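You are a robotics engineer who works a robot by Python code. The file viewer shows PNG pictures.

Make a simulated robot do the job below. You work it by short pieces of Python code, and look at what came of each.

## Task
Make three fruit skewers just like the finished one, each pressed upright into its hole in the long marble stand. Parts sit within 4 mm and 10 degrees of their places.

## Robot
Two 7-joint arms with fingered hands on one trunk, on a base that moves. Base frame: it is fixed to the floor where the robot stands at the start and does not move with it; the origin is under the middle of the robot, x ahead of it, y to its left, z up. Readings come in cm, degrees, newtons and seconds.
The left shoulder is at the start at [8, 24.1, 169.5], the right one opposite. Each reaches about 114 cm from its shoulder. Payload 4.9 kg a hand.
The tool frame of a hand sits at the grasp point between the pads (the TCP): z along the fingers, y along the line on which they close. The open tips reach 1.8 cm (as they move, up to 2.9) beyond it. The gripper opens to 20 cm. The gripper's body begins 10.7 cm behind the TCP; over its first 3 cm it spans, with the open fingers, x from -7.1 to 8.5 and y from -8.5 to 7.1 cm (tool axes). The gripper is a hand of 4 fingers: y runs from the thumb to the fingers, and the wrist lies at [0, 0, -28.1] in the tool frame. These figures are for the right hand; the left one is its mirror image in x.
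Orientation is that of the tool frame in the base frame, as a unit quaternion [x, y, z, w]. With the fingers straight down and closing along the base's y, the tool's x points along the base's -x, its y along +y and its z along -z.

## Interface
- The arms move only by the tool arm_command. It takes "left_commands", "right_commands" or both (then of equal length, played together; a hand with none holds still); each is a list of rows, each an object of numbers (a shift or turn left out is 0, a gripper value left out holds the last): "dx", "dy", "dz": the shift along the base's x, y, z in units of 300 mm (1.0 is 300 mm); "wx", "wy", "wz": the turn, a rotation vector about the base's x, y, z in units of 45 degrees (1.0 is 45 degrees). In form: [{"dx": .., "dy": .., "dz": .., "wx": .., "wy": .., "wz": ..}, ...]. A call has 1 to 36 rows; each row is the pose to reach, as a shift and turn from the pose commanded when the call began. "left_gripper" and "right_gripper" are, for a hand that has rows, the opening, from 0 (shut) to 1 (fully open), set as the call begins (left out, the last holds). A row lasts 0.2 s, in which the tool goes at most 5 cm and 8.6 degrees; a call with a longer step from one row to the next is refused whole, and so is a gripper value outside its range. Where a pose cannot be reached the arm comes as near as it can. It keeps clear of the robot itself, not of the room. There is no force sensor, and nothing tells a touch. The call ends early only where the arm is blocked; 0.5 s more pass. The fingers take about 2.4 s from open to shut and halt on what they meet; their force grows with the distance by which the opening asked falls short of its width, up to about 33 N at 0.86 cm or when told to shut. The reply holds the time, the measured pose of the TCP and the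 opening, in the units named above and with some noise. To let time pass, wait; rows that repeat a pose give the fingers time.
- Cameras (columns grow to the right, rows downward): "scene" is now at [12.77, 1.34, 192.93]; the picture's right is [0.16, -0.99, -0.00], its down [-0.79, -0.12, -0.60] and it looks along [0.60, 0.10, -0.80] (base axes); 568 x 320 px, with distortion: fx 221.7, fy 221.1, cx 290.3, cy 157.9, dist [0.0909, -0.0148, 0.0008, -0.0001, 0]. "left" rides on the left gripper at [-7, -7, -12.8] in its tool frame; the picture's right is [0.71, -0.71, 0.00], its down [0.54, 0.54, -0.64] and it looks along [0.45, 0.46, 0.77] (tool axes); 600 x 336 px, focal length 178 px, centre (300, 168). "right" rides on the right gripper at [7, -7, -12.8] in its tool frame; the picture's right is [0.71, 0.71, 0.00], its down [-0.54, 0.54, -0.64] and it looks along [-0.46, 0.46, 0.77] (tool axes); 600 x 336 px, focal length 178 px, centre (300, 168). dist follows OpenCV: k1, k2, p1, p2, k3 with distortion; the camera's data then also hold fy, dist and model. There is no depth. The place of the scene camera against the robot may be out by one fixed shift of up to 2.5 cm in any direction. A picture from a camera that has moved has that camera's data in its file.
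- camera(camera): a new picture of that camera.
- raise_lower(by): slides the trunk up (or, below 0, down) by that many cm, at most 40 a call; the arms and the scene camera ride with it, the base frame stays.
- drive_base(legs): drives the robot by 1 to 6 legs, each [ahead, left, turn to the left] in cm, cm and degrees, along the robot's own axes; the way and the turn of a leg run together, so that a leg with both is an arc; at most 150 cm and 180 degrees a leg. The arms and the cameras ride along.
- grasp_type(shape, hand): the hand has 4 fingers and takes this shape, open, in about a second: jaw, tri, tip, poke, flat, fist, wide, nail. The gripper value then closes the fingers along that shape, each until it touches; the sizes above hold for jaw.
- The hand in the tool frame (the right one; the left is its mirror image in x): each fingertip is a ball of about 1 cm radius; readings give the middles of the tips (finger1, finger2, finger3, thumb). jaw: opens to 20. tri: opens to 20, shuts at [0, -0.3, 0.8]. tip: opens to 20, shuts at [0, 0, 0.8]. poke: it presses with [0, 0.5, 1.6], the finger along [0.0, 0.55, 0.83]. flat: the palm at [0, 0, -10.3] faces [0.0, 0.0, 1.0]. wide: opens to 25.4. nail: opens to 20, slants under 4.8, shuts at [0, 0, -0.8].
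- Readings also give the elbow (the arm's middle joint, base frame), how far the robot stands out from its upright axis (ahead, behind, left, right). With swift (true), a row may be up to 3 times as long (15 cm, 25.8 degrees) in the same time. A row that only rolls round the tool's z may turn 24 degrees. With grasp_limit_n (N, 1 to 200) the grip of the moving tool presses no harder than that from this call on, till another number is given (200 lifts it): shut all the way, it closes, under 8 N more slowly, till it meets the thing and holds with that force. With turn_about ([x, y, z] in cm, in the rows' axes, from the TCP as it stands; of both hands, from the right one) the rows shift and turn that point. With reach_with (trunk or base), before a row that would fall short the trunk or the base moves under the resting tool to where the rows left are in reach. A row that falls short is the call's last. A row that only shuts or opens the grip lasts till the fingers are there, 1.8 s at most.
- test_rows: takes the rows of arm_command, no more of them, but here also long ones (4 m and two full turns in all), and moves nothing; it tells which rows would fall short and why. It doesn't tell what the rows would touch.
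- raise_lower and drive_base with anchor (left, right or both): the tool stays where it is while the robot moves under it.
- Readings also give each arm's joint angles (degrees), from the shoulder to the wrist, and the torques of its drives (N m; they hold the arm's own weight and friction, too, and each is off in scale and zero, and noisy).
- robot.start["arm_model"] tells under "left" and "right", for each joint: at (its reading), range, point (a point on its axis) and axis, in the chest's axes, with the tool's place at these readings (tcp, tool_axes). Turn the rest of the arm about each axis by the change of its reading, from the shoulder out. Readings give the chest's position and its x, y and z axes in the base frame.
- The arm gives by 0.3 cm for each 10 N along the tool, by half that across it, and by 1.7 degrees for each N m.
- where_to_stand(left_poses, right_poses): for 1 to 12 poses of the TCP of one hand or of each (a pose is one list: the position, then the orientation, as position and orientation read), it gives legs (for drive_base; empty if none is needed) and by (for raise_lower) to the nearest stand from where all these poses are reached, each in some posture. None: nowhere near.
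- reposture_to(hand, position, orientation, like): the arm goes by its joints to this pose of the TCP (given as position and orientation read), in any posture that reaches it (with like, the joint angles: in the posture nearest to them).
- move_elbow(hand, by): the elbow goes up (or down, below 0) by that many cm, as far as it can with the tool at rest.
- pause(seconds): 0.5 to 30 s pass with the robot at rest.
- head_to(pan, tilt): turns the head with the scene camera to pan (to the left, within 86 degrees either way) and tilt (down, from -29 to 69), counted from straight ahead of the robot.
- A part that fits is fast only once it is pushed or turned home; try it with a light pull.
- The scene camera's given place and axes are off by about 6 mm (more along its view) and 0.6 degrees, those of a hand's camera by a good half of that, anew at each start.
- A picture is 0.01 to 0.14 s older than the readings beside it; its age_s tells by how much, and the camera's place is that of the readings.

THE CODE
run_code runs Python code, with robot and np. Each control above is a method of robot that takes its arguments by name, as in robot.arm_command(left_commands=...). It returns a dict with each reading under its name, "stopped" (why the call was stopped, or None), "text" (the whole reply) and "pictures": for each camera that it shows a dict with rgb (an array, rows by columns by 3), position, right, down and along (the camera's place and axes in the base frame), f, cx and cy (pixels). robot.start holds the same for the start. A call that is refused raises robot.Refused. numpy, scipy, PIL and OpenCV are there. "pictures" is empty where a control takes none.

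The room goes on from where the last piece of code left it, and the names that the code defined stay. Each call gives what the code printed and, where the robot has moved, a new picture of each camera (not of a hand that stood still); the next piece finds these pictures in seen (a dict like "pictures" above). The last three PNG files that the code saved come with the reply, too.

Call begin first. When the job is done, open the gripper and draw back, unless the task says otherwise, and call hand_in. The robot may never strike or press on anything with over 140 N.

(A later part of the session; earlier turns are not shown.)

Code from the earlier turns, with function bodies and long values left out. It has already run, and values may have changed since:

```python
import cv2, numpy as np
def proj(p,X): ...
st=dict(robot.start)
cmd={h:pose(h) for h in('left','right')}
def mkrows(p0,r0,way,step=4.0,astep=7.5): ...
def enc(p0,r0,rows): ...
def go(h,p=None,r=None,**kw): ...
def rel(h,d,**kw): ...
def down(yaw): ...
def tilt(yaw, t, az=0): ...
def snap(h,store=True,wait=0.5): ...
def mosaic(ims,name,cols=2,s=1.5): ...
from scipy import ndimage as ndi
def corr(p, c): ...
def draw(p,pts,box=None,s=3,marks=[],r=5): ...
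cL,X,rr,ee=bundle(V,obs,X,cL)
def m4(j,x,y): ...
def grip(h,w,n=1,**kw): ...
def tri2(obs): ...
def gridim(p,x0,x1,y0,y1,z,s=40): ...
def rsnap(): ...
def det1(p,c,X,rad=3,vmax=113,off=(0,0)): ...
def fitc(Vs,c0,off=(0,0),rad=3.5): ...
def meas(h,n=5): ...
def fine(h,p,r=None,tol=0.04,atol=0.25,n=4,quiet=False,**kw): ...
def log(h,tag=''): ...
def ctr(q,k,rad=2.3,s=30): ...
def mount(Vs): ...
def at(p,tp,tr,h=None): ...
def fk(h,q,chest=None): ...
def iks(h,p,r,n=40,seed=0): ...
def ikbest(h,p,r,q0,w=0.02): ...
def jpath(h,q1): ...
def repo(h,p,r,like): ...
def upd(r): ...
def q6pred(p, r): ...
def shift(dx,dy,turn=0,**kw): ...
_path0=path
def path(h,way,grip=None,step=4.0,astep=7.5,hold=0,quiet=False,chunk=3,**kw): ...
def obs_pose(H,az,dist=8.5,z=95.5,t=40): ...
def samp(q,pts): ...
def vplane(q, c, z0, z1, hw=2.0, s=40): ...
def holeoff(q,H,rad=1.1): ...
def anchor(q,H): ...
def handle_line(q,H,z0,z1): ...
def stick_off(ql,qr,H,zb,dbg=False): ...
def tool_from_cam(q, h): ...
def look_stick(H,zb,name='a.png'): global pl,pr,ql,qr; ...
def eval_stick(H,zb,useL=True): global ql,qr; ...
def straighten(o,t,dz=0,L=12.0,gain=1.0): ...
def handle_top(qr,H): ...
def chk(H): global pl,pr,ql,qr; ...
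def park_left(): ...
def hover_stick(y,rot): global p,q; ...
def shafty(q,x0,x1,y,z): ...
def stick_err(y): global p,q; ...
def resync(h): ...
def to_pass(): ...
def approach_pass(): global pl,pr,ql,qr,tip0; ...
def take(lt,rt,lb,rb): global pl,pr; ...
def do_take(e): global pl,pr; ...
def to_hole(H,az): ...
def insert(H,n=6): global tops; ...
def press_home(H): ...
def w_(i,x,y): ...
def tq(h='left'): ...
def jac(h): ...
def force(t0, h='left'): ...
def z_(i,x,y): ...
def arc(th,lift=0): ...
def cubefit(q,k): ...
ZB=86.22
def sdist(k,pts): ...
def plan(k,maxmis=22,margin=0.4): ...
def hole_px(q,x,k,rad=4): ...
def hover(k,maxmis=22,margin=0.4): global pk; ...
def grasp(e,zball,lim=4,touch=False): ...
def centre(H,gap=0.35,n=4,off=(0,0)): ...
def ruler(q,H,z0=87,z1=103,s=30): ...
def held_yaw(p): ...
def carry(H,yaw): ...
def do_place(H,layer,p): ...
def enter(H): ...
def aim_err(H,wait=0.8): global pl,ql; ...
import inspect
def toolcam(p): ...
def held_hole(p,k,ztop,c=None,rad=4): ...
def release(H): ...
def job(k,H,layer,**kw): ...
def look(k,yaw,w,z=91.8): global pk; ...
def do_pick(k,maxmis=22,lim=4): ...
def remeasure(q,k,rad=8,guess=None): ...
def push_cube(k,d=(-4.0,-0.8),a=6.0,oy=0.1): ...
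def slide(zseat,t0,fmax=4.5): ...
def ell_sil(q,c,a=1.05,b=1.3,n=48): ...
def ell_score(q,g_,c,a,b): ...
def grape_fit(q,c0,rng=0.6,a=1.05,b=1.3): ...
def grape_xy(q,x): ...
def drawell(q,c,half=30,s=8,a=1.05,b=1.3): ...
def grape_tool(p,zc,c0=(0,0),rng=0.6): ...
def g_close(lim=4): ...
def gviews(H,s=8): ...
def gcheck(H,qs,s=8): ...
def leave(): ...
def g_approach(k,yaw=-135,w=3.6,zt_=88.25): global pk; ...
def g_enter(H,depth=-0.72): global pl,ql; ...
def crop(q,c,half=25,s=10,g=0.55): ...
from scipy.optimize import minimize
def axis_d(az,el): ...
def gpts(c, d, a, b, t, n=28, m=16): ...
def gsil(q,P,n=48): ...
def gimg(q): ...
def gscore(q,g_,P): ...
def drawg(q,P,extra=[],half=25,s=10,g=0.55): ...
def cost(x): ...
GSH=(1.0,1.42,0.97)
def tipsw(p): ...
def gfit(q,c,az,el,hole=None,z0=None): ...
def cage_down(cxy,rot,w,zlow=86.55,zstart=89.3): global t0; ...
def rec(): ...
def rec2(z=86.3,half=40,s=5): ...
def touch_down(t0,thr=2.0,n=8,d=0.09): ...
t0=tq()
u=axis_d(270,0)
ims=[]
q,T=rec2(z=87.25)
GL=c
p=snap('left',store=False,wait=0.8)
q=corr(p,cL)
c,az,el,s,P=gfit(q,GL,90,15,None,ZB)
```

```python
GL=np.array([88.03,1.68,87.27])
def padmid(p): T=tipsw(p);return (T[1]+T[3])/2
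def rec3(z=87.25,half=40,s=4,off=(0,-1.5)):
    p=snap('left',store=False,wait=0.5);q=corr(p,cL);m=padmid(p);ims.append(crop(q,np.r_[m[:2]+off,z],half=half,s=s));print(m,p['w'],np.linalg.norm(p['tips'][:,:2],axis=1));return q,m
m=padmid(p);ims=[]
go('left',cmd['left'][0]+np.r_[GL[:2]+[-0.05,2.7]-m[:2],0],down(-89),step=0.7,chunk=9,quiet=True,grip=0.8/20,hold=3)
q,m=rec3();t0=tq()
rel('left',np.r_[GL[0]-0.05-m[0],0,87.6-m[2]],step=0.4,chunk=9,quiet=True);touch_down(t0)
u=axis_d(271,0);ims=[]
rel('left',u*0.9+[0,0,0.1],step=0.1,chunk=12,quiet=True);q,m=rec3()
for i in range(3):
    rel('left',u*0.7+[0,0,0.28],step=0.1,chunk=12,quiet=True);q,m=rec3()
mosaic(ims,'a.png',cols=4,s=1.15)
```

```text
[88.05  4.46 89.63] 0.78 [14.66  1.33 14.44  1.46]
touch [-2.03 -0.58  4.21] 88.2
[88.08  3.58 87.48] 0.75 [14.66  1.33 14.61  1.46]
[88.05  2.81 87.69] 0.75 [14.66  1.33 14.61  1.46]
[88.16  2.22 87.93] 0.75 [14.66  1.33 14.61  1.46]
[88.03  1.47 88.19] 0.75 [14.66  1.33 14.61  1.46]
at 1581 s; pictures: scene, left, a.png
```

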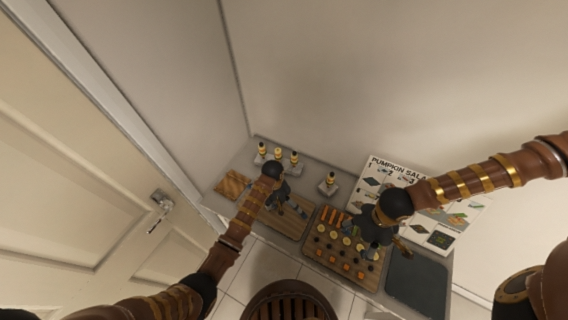

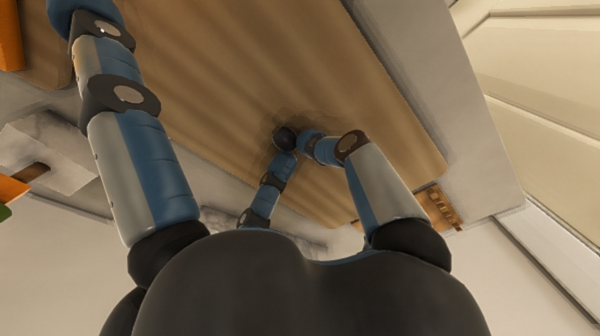

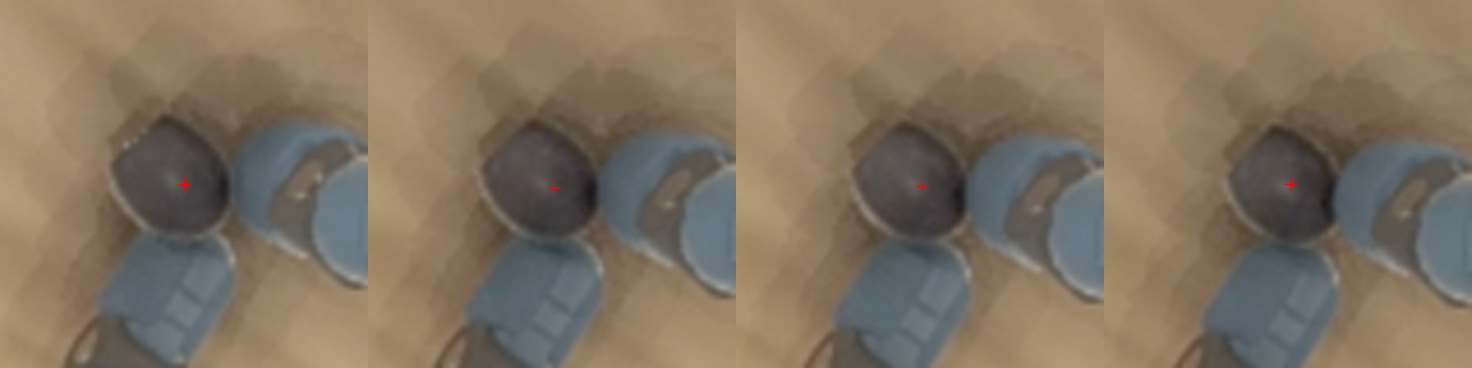

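```python
rel('left',-u*0.4,step=0.15,chunk=12,quiet=True);grip('left',3.6,5)
ims=[];q,m=rec3(s=5)
c,az,el,s,P=gfit(q,np.r_[m[:2]+[0,-2.1]],90,20,None,ZB);print(c,az,el,s);ims.append(drawg(q,P,half=40,s=5))
t0=tq()
go('left',cmd['left'][0]+np.r_[c[:2]-m[:2],-0.6],down(az-180),step=0.3,chunk=12,quiet=True);touch_down(t0,thr=1.8)
q,m=rec3(s=5,off=(0,0));c,az,el,s,P=gfit(q,c,az,20,None,ZB);print(c,az,el,s,c-m);ims.append(drawg(q,P,[m],half=40,s=5))
mosaic(ims,'a.png',cols=4,s=0.9)
```

```text
[88.04  2.1  88.15] 3.55 [14.66  2.73 14.61  2.85]
[88.01  0.04 87.26] 94.76541953604915 16.840687486865736 5.199355099810172
touch [-0.22  0.55  2.17] 88.18
[88.09 -0.15 87.3 ] 3.59 [14.66  2.73 14.61  2.85]
[87.99 -0.13 87.27] 94.22234599113693 19.43098110933003 4.740767513435963 [-0.09  0.02 -0.03]
at 1589 s; pictures: scene, left, a.png
```

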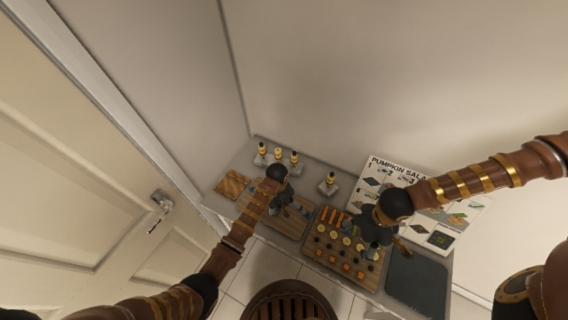

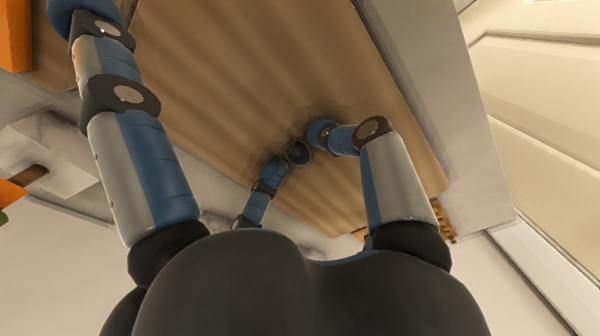

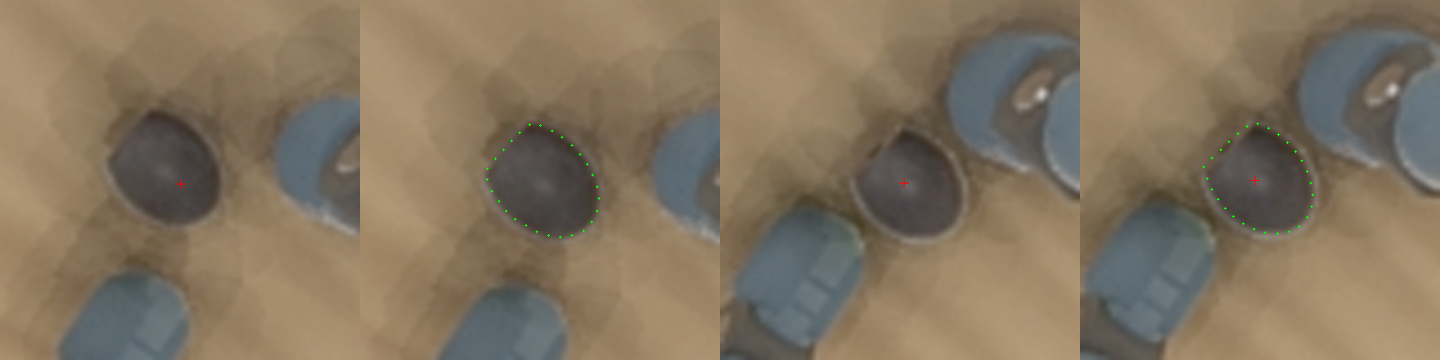

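```python
rel('left',[-0.06,0.17,0],step=0.1,quiet=True)
ims=[];q,m=rec3(s=5,off=(0,0));c,az,el,s,P=gfit(q,c,az,20,None,ZB);print(c-m,az,el)
grip('left',0,4,grasp_limit_n=2);q,m=rec3(s=5,off=(0,0));print(st['left_fingertips'])
rel('left',[0,0,0.6],step=0.2,chunk=9,quiet=True);q,m=rec3(z=87.8,s=5,off=(0,0));print(st['left_fingertips'])
upd(robot.pause(seconds=4));q,m=rec3(z=87.8,s=5,off=(0,0));print(st['left_fingertips'])
mosaic(ims,'a.png',cols=4,s=0.9)
```

```text
[88.12 -0.23 87.31] 3.56 [14.66  2.78 14.61  2.72]
[-0.07 -0.1  -0.02] 92.9573222794594 23.819920012187804
[88.09  0.09 87.25] 1.97 [13.66  1.96 13.82  1.88]
[[-13.66, -0.05, -0.61], [0.03, 1.96, 0.81], [13.82, 0.01, -0.57], [0.07, -1.88, 0.79]]
[88.06  0.   87.63] 1.95 [13.66  1.96 13.82  1.88]
[[-13.66, -0.05, -0.61], [0.03, 1.96, 0.81], [13.82, 0.01, -0.57], [0.07, -1.88, 0.79]]
[88.06 -0.01 87.63] 1.95 [13.66  1.96 13.82  1.88]
[[-13.66, -0.05, -0.61], [0.03, 1.96, 0.81], [13.82, 0.01, -0.57], [0.07, -1.88, 0.79]]
at 1598 s; pictures: scene, left, a.png
```

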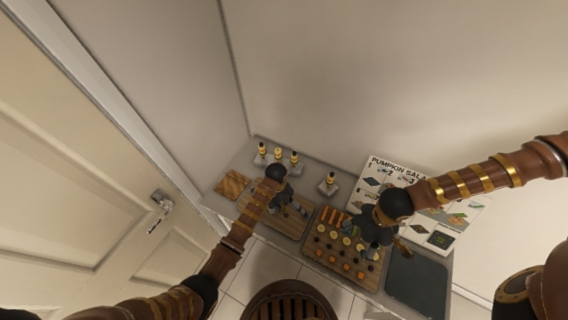

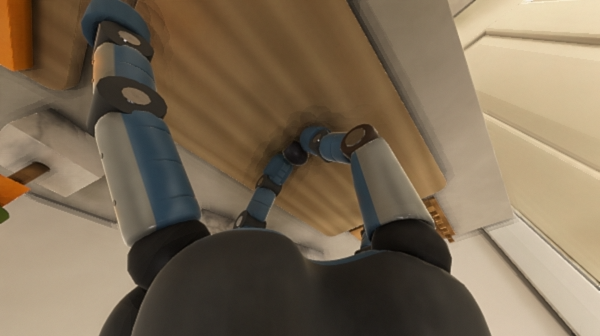

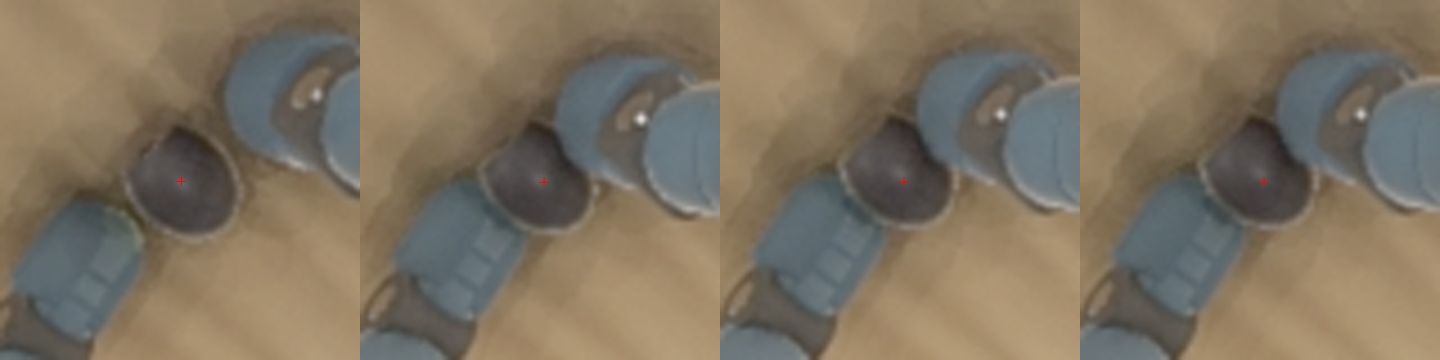

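```python
rel('left',[0,0,0.8],step=0.3,chunk=9,quiet=True)
def tcrop(p,half=28,s=10): 
    return draw(p|{'rgb':(255*(p['rgb']/255.)**0.5).astype(np.uint8)},[],(296-half,152-half,296+half,152+half),s)
pa=snap('left',store=False,wait=0.5);upd(robot.pause(seconds=20));pb=snap('left',store=False,wait=0.5)
print(pa['tips'],pb['tips'],padmid(pb))
mosaic([tcrop(pa),tcrop(pb)],'a.png',s=1.2)
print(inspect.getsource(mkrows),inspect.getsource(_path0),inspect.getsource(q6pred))
```

```text
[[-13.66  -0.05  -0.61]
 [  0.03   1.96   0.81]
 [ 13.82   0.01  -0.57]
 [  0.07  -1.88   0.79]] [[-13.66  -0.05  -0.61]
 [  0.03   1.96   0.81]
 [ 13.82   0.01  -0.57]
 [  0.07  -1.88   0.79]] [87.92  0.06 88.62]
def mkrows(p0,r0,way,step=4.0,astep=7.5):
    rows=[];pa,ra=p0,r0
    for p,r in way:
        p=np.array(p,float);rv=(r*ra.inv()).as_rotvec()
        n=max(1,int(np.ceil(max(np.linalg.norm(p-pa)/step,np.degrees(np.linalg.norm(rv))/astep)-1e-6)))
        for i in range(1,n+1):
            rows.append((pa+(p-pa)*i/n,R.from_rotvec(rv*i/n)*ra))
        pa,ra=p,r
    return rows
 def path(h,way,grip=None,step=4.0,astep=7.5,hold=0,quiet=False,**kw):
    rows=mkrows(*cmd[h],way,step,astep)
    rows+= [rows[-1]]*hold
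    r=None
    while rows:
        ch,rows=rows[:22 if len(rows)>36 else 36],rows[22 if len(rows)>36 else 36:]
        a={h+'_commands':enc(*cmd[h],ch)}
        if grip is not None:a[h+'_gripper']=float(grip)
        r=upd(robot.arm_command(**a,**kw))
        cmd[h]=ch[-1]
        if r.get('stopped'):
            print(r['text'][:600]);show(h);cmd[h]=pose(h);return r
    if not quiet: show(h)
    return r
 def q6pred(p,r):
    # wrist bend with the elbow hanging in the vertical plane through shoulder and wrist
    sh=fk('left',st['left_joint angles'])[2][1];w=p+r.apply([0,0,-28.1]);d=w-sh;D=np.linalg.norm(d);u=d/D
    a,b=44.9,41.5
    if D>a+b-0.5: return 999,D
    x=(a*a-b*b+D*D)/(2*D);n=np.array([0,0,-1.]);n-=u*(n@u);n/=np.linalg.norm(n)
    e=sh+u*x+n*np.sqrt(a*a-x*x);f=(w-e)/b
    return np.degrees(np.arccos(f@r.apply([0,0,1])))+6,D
at 1620 s; pictures: scene, left, a.png
```

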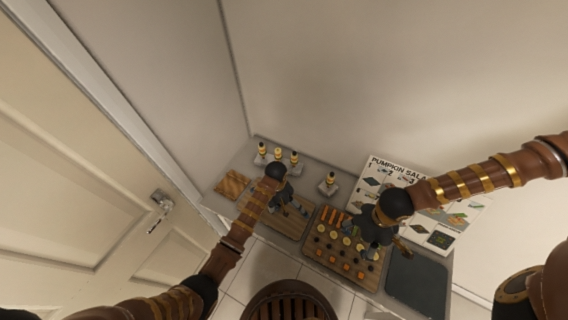

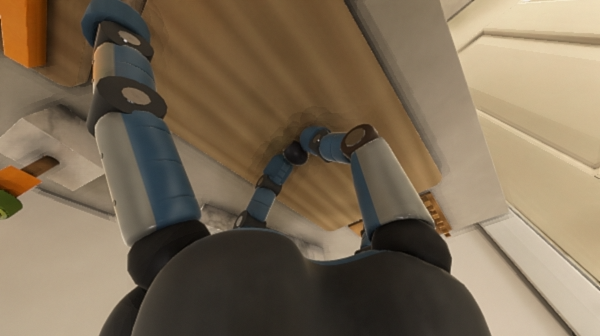

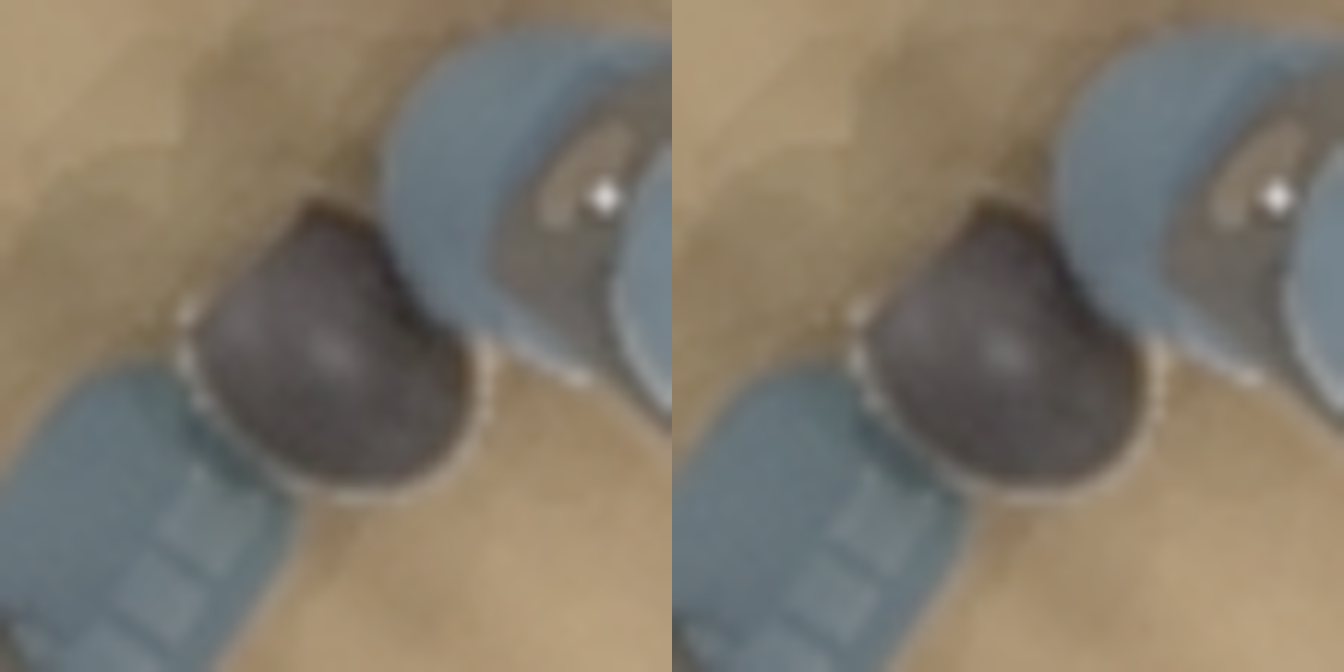

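```python
H=X['H2'];a12=axis_d(12,0)
way=[([88,2,95],down(-87)),([88,5,96],down(-168)),([89,7,101],tilt(-168,35,12)),([91,9,103],tilt(-168,70,12)),(np.r_[(H-0.8*a12)[:2],102.5],tilt(-168,70,12)),(np.r_[(H-0.8*a12)[:2],100.4],tilt(-168,70,12))]
rows=mkrows(*cmd['left'],way,6,12);print(len(rows))
r=robot.test_rows(left_commands=enc(*cmd['left'],rows));print(r['text'][:900])
print([np.round(q6pred(p_,r_)) for p_,r_ in way])
```

```text
18
every row is in reach
left fingertips at the last pose, as now bent (base frame): [[102.0, 11.5, 87.6], [108.3, 10.8, 100.0], [111.2, 13.4, 113.4], [107.4, 14.6, 100.0]]
[array([103.,  64.]), array([104.,  64.]), array([70., 53.]), array([20., 57.]), array([20., 67.]), array([17., 69.])]
at 1620 s; pictures: scene
```

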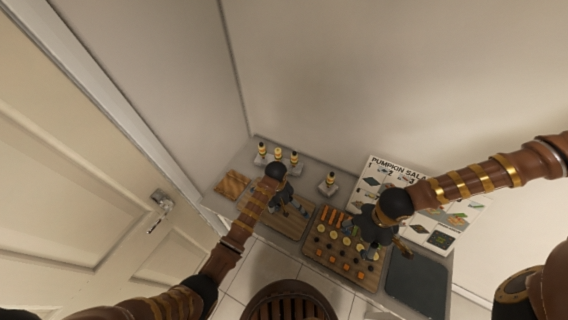

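```python
def held_ok():
    p=snap('left',store=False,wait=0);ims.append(tcrop(p,28,6));print(p['w'],p['tips'][[1,3]].ravel(),st['left_elbow'],st['left_joint angles'])
    assert p['w']>1.6;return p
ims=[]
go('left',[88,2,93],step=1.0,chunk=9,quiet=True)
go('left',[87,5,94],down(-168),step=1.0,astep=5,chunk=9,quiet=True);p=held_ok()
go('left',[91,8,100],tilt(-168,35,12),step=1.0,astep=4,chunk=5,quiet=True);p=held_ok()
go('left',[96,10,102.8],tilt(-168,70,12),step=1.0,astep=4,chunk=5,quiet=True);p=held_ok()
mosaic(ims,'a.png',cols=3,s=1.3)
```

```text
1.95 [ 0.03  1.96  0.81  0.07 -1.88  0.79] [46.15, -0.93, 118.0] [21.1, 7.9, -46.8, 95.9, 5.9, -101.2, -85.8]
1.95 [ 0.03  1.96  0.81  0.07 -1.88  0.79] [37.88, -13.38, 117.32] [29.8, -12.1, -39.6, 112.6, 1.3, -69.2, -105.4]
1.95 [ 0.03  1.96  0.81  0.07 -1.88  0.79] [33.29, -13.96, 117.89] [11.7, -16.0, -19.1, 102.9, 34.7, -23.2, -132.9]
at 1631 s; pictures: scene, left, a.png
```

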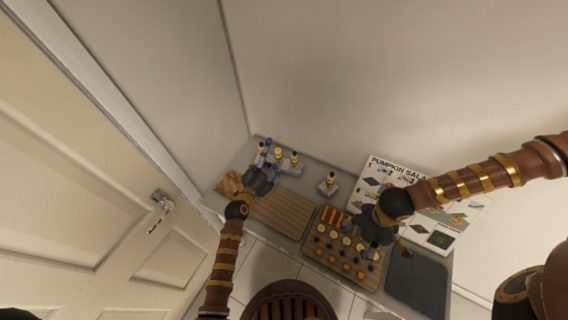

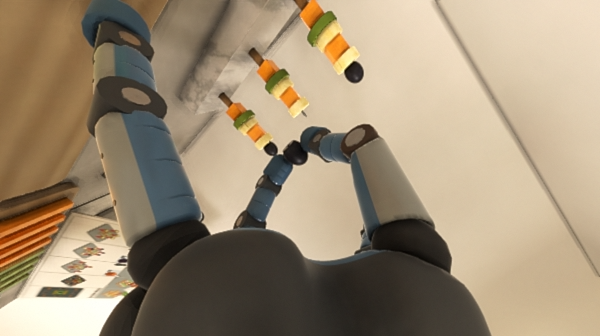

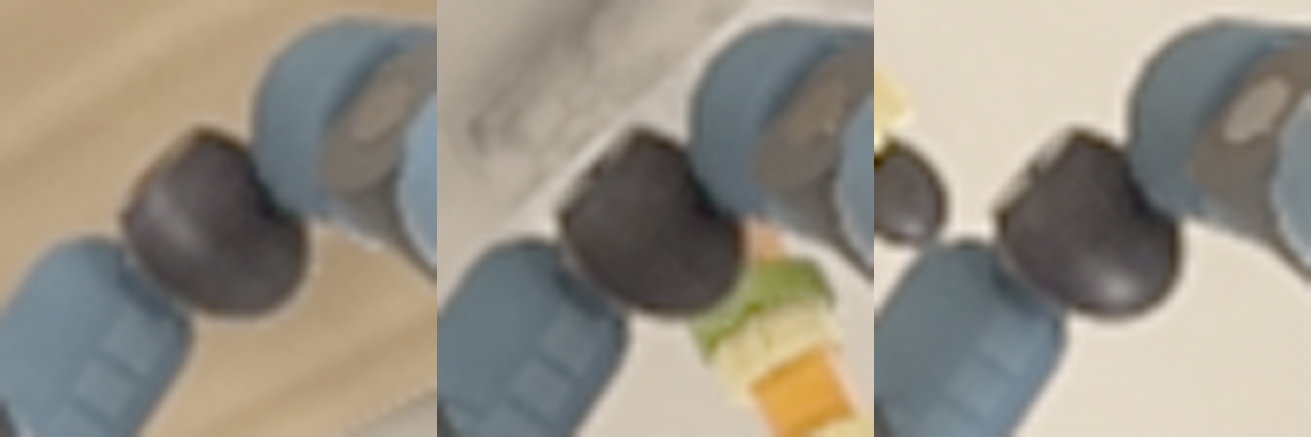

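```python
pl=snap('left',store=False,wait=0.8);ql=corr(pl,cL)
G0=padmid(pl);print(G0)
# right camera: from the -y side, a bit behind the grape, about level with it
wayR=[(np.array([88,-26,105]),obs_pose(G0,60,30,104)[1]),obs_pose(G0,68,22,99.5)]
rows=mkrows(*cmd['right'],wayR,4,8);r=robot.test_rows(right_commands=enc(*cmd['right'],rows));print(r['text'][:500],wayR[1][0])
print(st['right_elbow'],st['right_joint angles'])
```

```text
[ 96.78  10.15 102.45]
right hand would fall short: row 4, 5, 6, 7, 8, 9 (row 4: joint 1, 3 at its end (1 is at the shoulder); short by 0.3 cm and 1.0 degrees; another posture of the arm reaches the last pose; with reach_with the robot looks for a place from which the rows are in reach)
right fingertips at the last pose, as now bent (base frame): [[84.4, -10.8, 96.4], [86.7, -5.3, 101.4], [93.8, -8.3, 101.4], [91.6, -13.8, 96.3]] [ 88.54 -10.25  99.5 ]
[106.69, -63.45, 158.3] [59.4, 89.5, -146.9, 138.5, 40.5, -56.4, 20.1]
at 1632 s; pictures: scene
```

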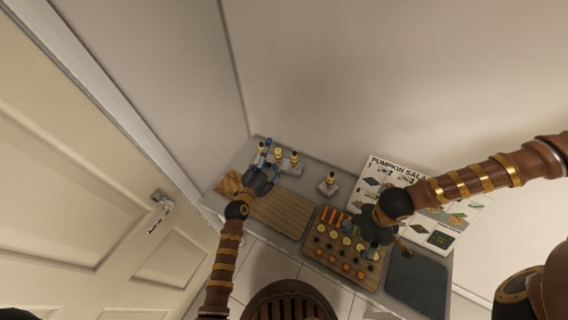

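```python
def avg_snap(n=3):
    ps=[snap('left',store=False,wait=0.5 if i==0 else 0) for i in range(n)];p=dict(ps[0])
    p['rgb']=np.mean([x['rgb'].astype(float) for x in ps],0).round().astype(np.uint8);return p
def tool_axis(yw,el): # base -> round end, tool frame
    a,e=np.radians([yw,el]);return np.array([np.cos(a)*np.cos(e),np.sin(a)*np.cos(e),-np.sin(e)])
def fit_held(p,x0=(0.15,0.85,0,18),hole=None,ymid=0.0,shape=None):
    q=toolcam(p);g_=gimg(q);sh=shape or GSH
    def M_(x):
        d=tool_axis(x[2]*40,x[3]*40);c=np.array([x[0],ymid,x[1]]);return gpts(c,d,*sh),c,d
    def cst(x):
        P,c,d=M_(x);v=-gscore(q,g_,P)
        if hole is not None: v+=0.8*((proj(q,c-d*sh[2])-hole)**2).sum()
        return v
    xb=np.array(x0)/[1,1,40,40]
    r=minimize(cst,xb,method='Nelder-Mead',options=dict(initial_simplex=xb+np.vstack([np.zeros(4),np.eye(4)*0.15]),xatol=0.005,fatol=0.002))
    P,c,d=M_(r.x);return c,d,r.x[2:]*40,-r.fun,P,q
p=avg_snap(4)
print(p['tr'].apply([1,0,0]))
out=[]
for ym in (-0.03,0.04):
    c,d,an,s,P,q=fit_held(p,(-0.15,0.85,0,18),ymid=ym);print(c,an,s,'hole',c-d*GSH[2],'axis world',p['tr'].apply(d))
out=[drawg(q,P,[c-d*GSH[2]],half=20,s=16,g=0.5)]
ql=corr(p,cL);u_,v_=np.round(proj(ql,[H[0],H[1],99.5])).astype(int)
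out.append(draw(ql,[[H[0],H[1],100],[H[0],H[1],98.89]],(u_-20,v_-20,u_+20,v_+20),16))
mosaic(out,'a.png',s=1.1)
```

```text
[0.33 0.07 0.94]
[-0.29 -0.03  0.71] [-1.4  21.25] 9.118892118938982 hole [-1.19 -0.01  1.06] axis world [-0.03  0.02  1.  ]
[-0.21  0.04  0.85] [-5.59 24.34] 9.132336231670747 hole [-1.09  0.13  1.25] axis world [-0.1   0.07  0.99]
at 1633 s; pictures: scene, a.png
```

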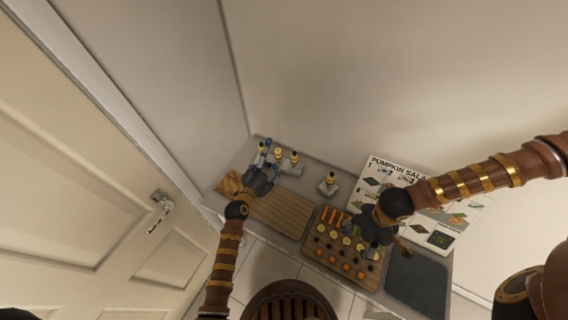

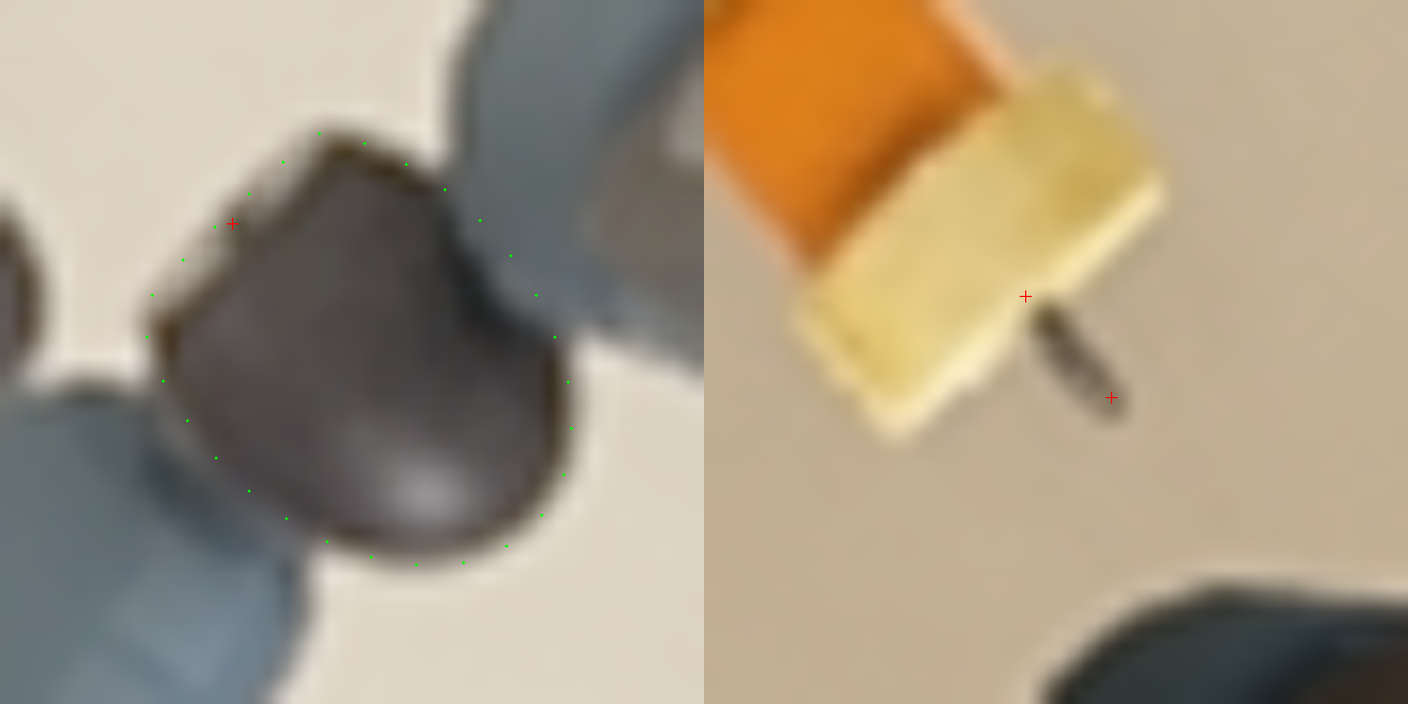

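```python
HB=np.array([-1.13,0.06,1.17]);ZT2=100.12
def herr(wait=0.5):
    global pl,ql
    pl=snap('left',store=False,wait=wait);ql=corr(pl,cL);tp,tr=tool_from_cam(ql,'left')
    T=np.array([H[0],H[1],ZT2]);return 0.6*(tp+tr.apply(HB)-T)+0.4*(pl['tp']+pl['tr'].apply(HB)-T)
def hview(s=12,half=26):
    q=toolcam(pl);im=draw(ql|{'rgb':(255*(pl['rgb']/255.)**0.7).astype(np.uint8)},[[H[0],H[1],ZT2],[H[0],H[1],98.95]],(288-half,145-half,288+half,145+half),s)
    u_,v_=proj(q,HB);cv2.circle(im,(int((u_-288+half+.5)*s),int((v_-145+half+.5)*s)),4,(0,255,0),1);return im
rot=tilt(-168,70,12);tgt=np.array([H[0],H[1],ZT2+1.2])-rot.apply(HB);print(tgt)
go('left',tgt-3*a12+[0,0,0.3],rot,step=1.0,chunk=6,quiet=True);upd(robot.pause(seconds=0.5));t0=tq()
go('left',tgt,rot,step=0.5,chunk=6,quiet=True)
for i in range(4):
    e=herr()-[0,0,0.7];print(e,force(t0))
    if np.abs(e[:2]).max()<0.08 and abs(e[2])<0.15: break
    rel('left',-e*0.75,quiet=True)
print(tipsw(pl));mosaic([hview()],'a.png',cols=1,s=1.3)
```

```text
[107.08  12.53 102.78]
[0.21 0.11 0.36] [-1.63 -1.15  0.33]
[-0.15  0.08 -0.  ] [-2.23 -1.2   0.26]
[ 0.07 -0.01  0.1 ] [-1.96 -1.05  0.52]
[[101.96  11.52  89.75]
 [108.24  10.77 102.14]
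 [111.11  13.45 115.5 ]
 [107.46  14.53 102.19]]
at 1641 s; pictures: scene, left, a.png
```

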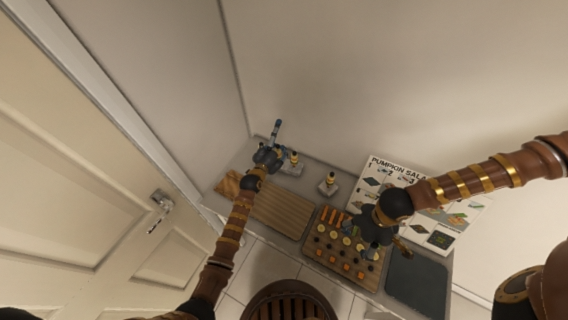

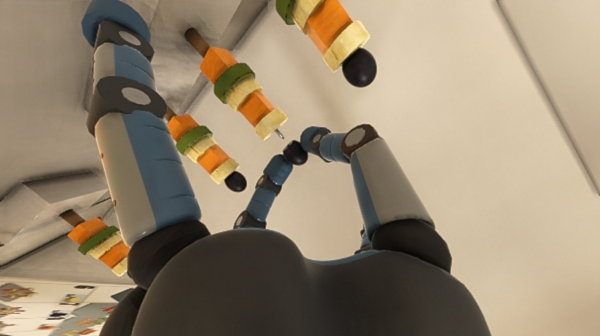

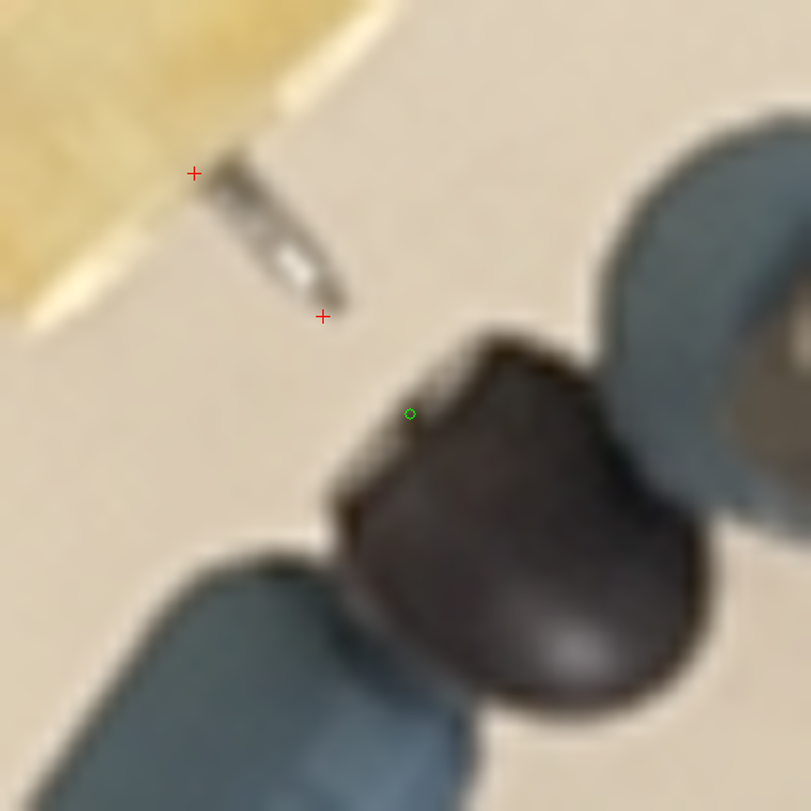

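```python
dv=ql['right']*0.748-ql['down']*0.664;print(dv)
H=X['H2']+np.r_[dv[:2]*0.1,0]
def gmark(p):
    g_=p['rgb'][140:166,283:309].astype(float).max(2);w=np.clip(62-ndi.gaussian_filter(g_,0.6),0,14)
    # outline of the round end, away from the skewer
    yy,xx=np.mgrid[:26,:26];return np.array([(w*xx).sum(),(w*yy).sum()])/w.sum(),w.sum()/14
for i in range(4):
    e=herr()-[0,0,0.25];print(e)
    if np.abs(e[:2]).max()<0.07 and abs(e[2])<0.12: break
    rel('left',-e*np.array([0.6,0.6,0.75]),step=0.15,quiet=True)
ims=[hview(8)];f0=fit_held(pl,(-0.25,0.8,-2,21));print(f0[0],f0[2]);t0=tq()
for i in range(5):
    lat=-np.clip(e[:2]*0.4,-0.04,0.04)
    rel('left',np.r_[lat,-0.13],step=0.07,quiet=True);e=herr();f=fit_held(pl,(-0.25,0.8,-2,21));F=force(t0)
    print(e,F,f[0]-f0[0],f[2]-f0[2]);ims.append(hview(8))
    if np.linalg.norm(f[0]-f0[0])>0.1 or e[2]<-0.3: break
mosaic(ims,'a.png',cols=3,s=1.1)
```

```text
[0.27 0.96 0.01]
[ 0.04 -0.1   0.55]
[ 0.04 -0.17  0.08]
[-0.02 -0.09  0.07]
[-0.02 -0.09  0.06]
[-0.25  0.    0.79] [-2.69 23.94]
[ 0.01  0.1  -0.02] [ 2.16  0.89 -1.05] [-0.    0.   -0.01] [ 0.74 -1.54]
[-0.03  0.14 -0.06] [ 2.65  0.69 -1.05] [ 0.    0.   -0.01] [ 0.64 -1.28]
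[-0.12 -0.   -0.3 ] [-0.6  -0.28  0.6 ] [-0.  0.  0.] [ 0.32 -0.86]
[-0.02 -0.04 -0.33] [ 3.65  0.79 -1.39] [ 0.08  0.   -0.02] [ 1.42 -2.47]
at 1650 s; pictures: scene, left, a.png
```

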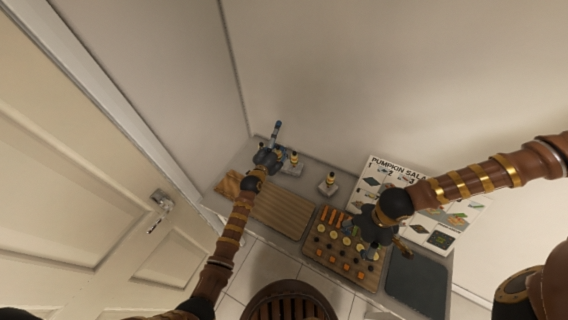

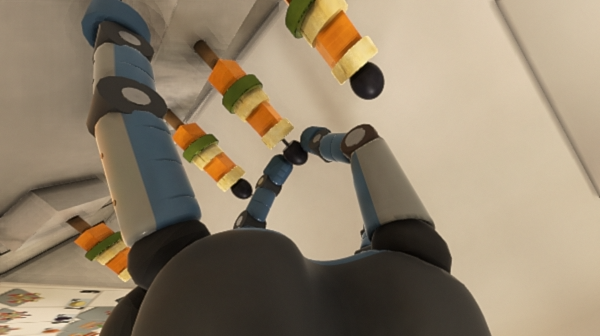

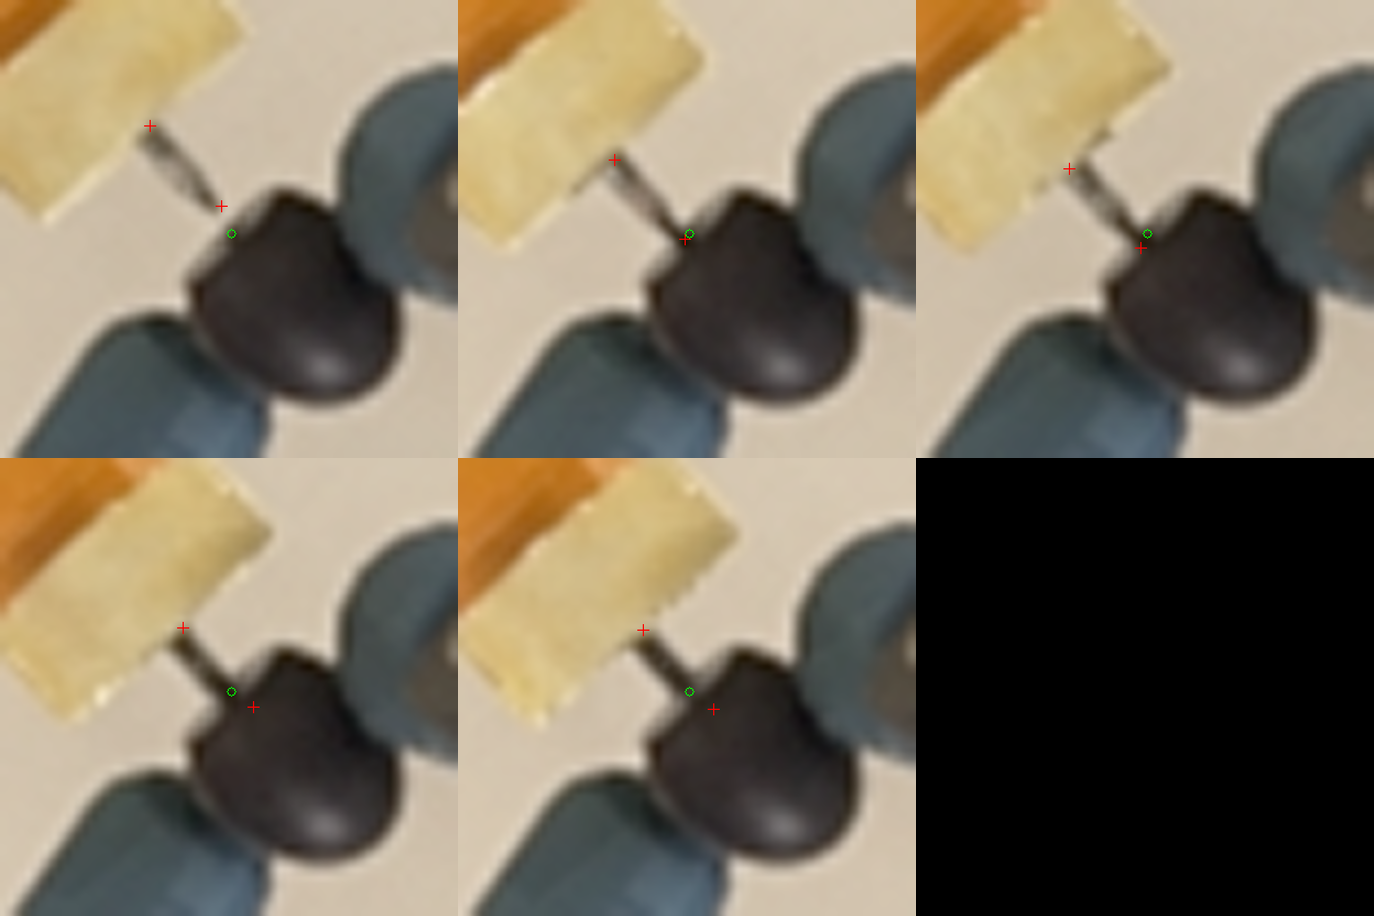

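```python
def gedge(p):
    g_=ndi.gaussian_filter(p['rgb'].astype(float).mean(2),0.5);out=[]
    for a in (10,40,70,95):
        r_=np.arange(4,15,0.05);v=ndi.map_coordinates(g_,[153+r_*np.sin(np.radians(a)),296+r_*np.cos(np.radians(a))],order=1)
        th=(v[:20].min()+v[-20:].max())/2;out.append(r_[np.argmax(v>th)])
    return np.array(out)
g0=gedge(pl);print(g0);ims=[]
for i in range(6):
    lat=-np.clip(e[:2]*0.3,-0.03,0.03)
    rel('left',np.r_[lat,-0.13],step=0.07,quiet=True);e=herr();F=force(t0);g=gedge(pl)-g0
    print(e,F,g);ims.append(hview(8))
    if np.abs(g).max()>1.0 or e[2]<-0.8: break
mosaic(ims,'a.png',cols=3,s=1.1)
```

```text
[11.6  12.65 12.25 11.45]
[ 0.06 -0.07 -0.44] [ 3.04  0.79 -1.36] [0. 0. 0. 0.]
[ 0.02  0.12 -0.64] [ 1.02  0.59 -0.31] [0. 0. 0. 0.]
[ 0.09  0.   -0.65] [ 1.17  0.13 -0.08] [0. 0. 0. 0.]
[-0.13  0.   -0.9 ] [ 1.75  0.88 -0.73] [0. 0. 0. 0.]
at 1654 s; pictures: scene, left, a.png
```

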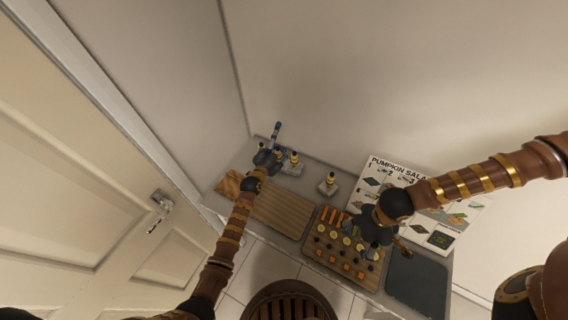

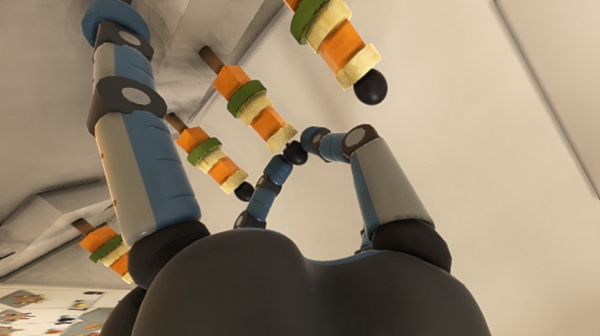

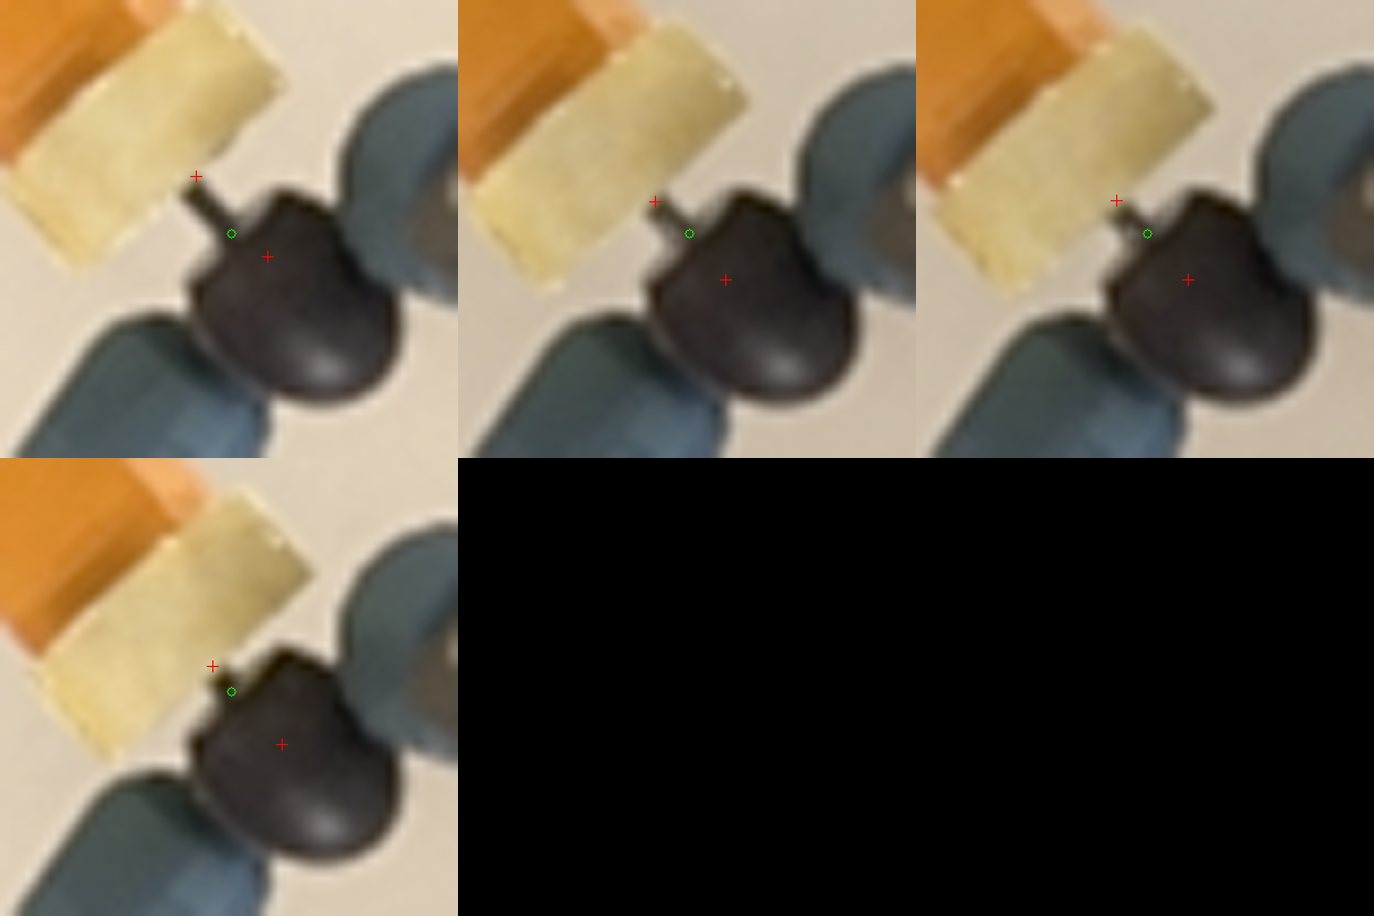

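```python
grip('left',4.0,6);e=herr();ims=[hview(10)]
rel('left',-a12*2.0+[0,0,0.3],step=0.3,chunk=9,quiet=True);rel('left',-a12*4+[0,0,1.2],step=0.8,chunk=9,quiet=True)
pl=avg_snap(3);ql=corr(pl,cL)
ims=[ruler(ql,X[k],s=40) for k in ('H3','H2','H1')]
mosaic(ims,'a.png',cols=3,s=1.2)
```

```text
at 1661 s; pictures: scene, left, a.png
```

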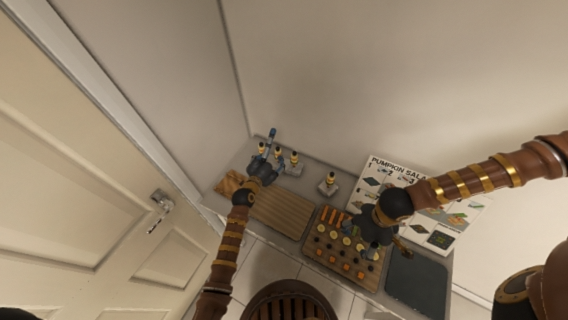

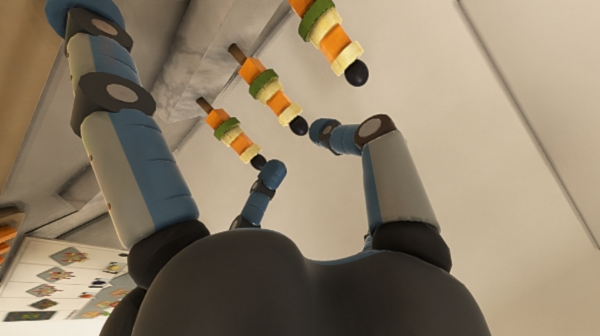

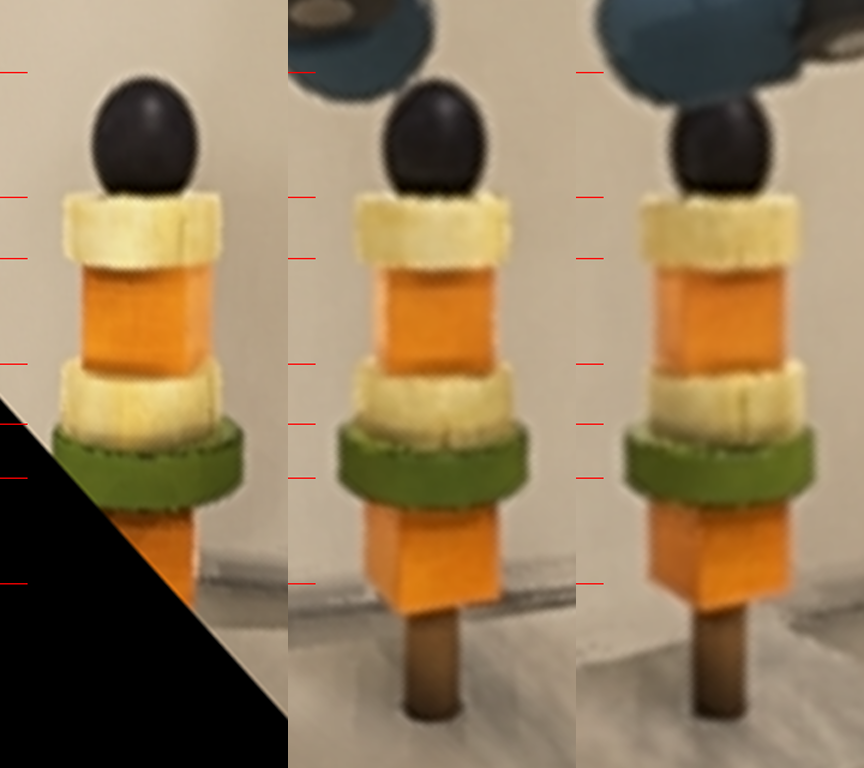

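```python
go('left',[95,9,104.5],step=1.5,chunk=6,quiet=True)
upd(robot.grasp_type(shape='jaw',hand='left'));grip('left',11,6,grasp_limit_n=10)
M=np.array([107.8,-15.7,88.37]);views={}
for k,Hk in (('H3',X['H3']),('H2',X['H2']),('H1',X['H1']),('M',M)):
    go('left',[Hk[0]-10.5,Hk[1]+1.5,101.5],tilt(-168,62,12),step=2,chunk=5,quiet=True)
    pv=avg_snap(3);views[k]=corr(pv,cL);print(k,st['left_elbow'])
    if k=='H1': break
mosaic([ruler(views[k],X[k],s=40) for k in ('H3','H2','H1')],'a.png',cols=3,s=1.2)
```

```text
H3 [37.99, -7.98, 117.22]
H2 [36.51, -10.45, 117.06]
H1 [35.72, -12.8, 117.57]
at 1673 s; pictures: scene, left, a.png
```

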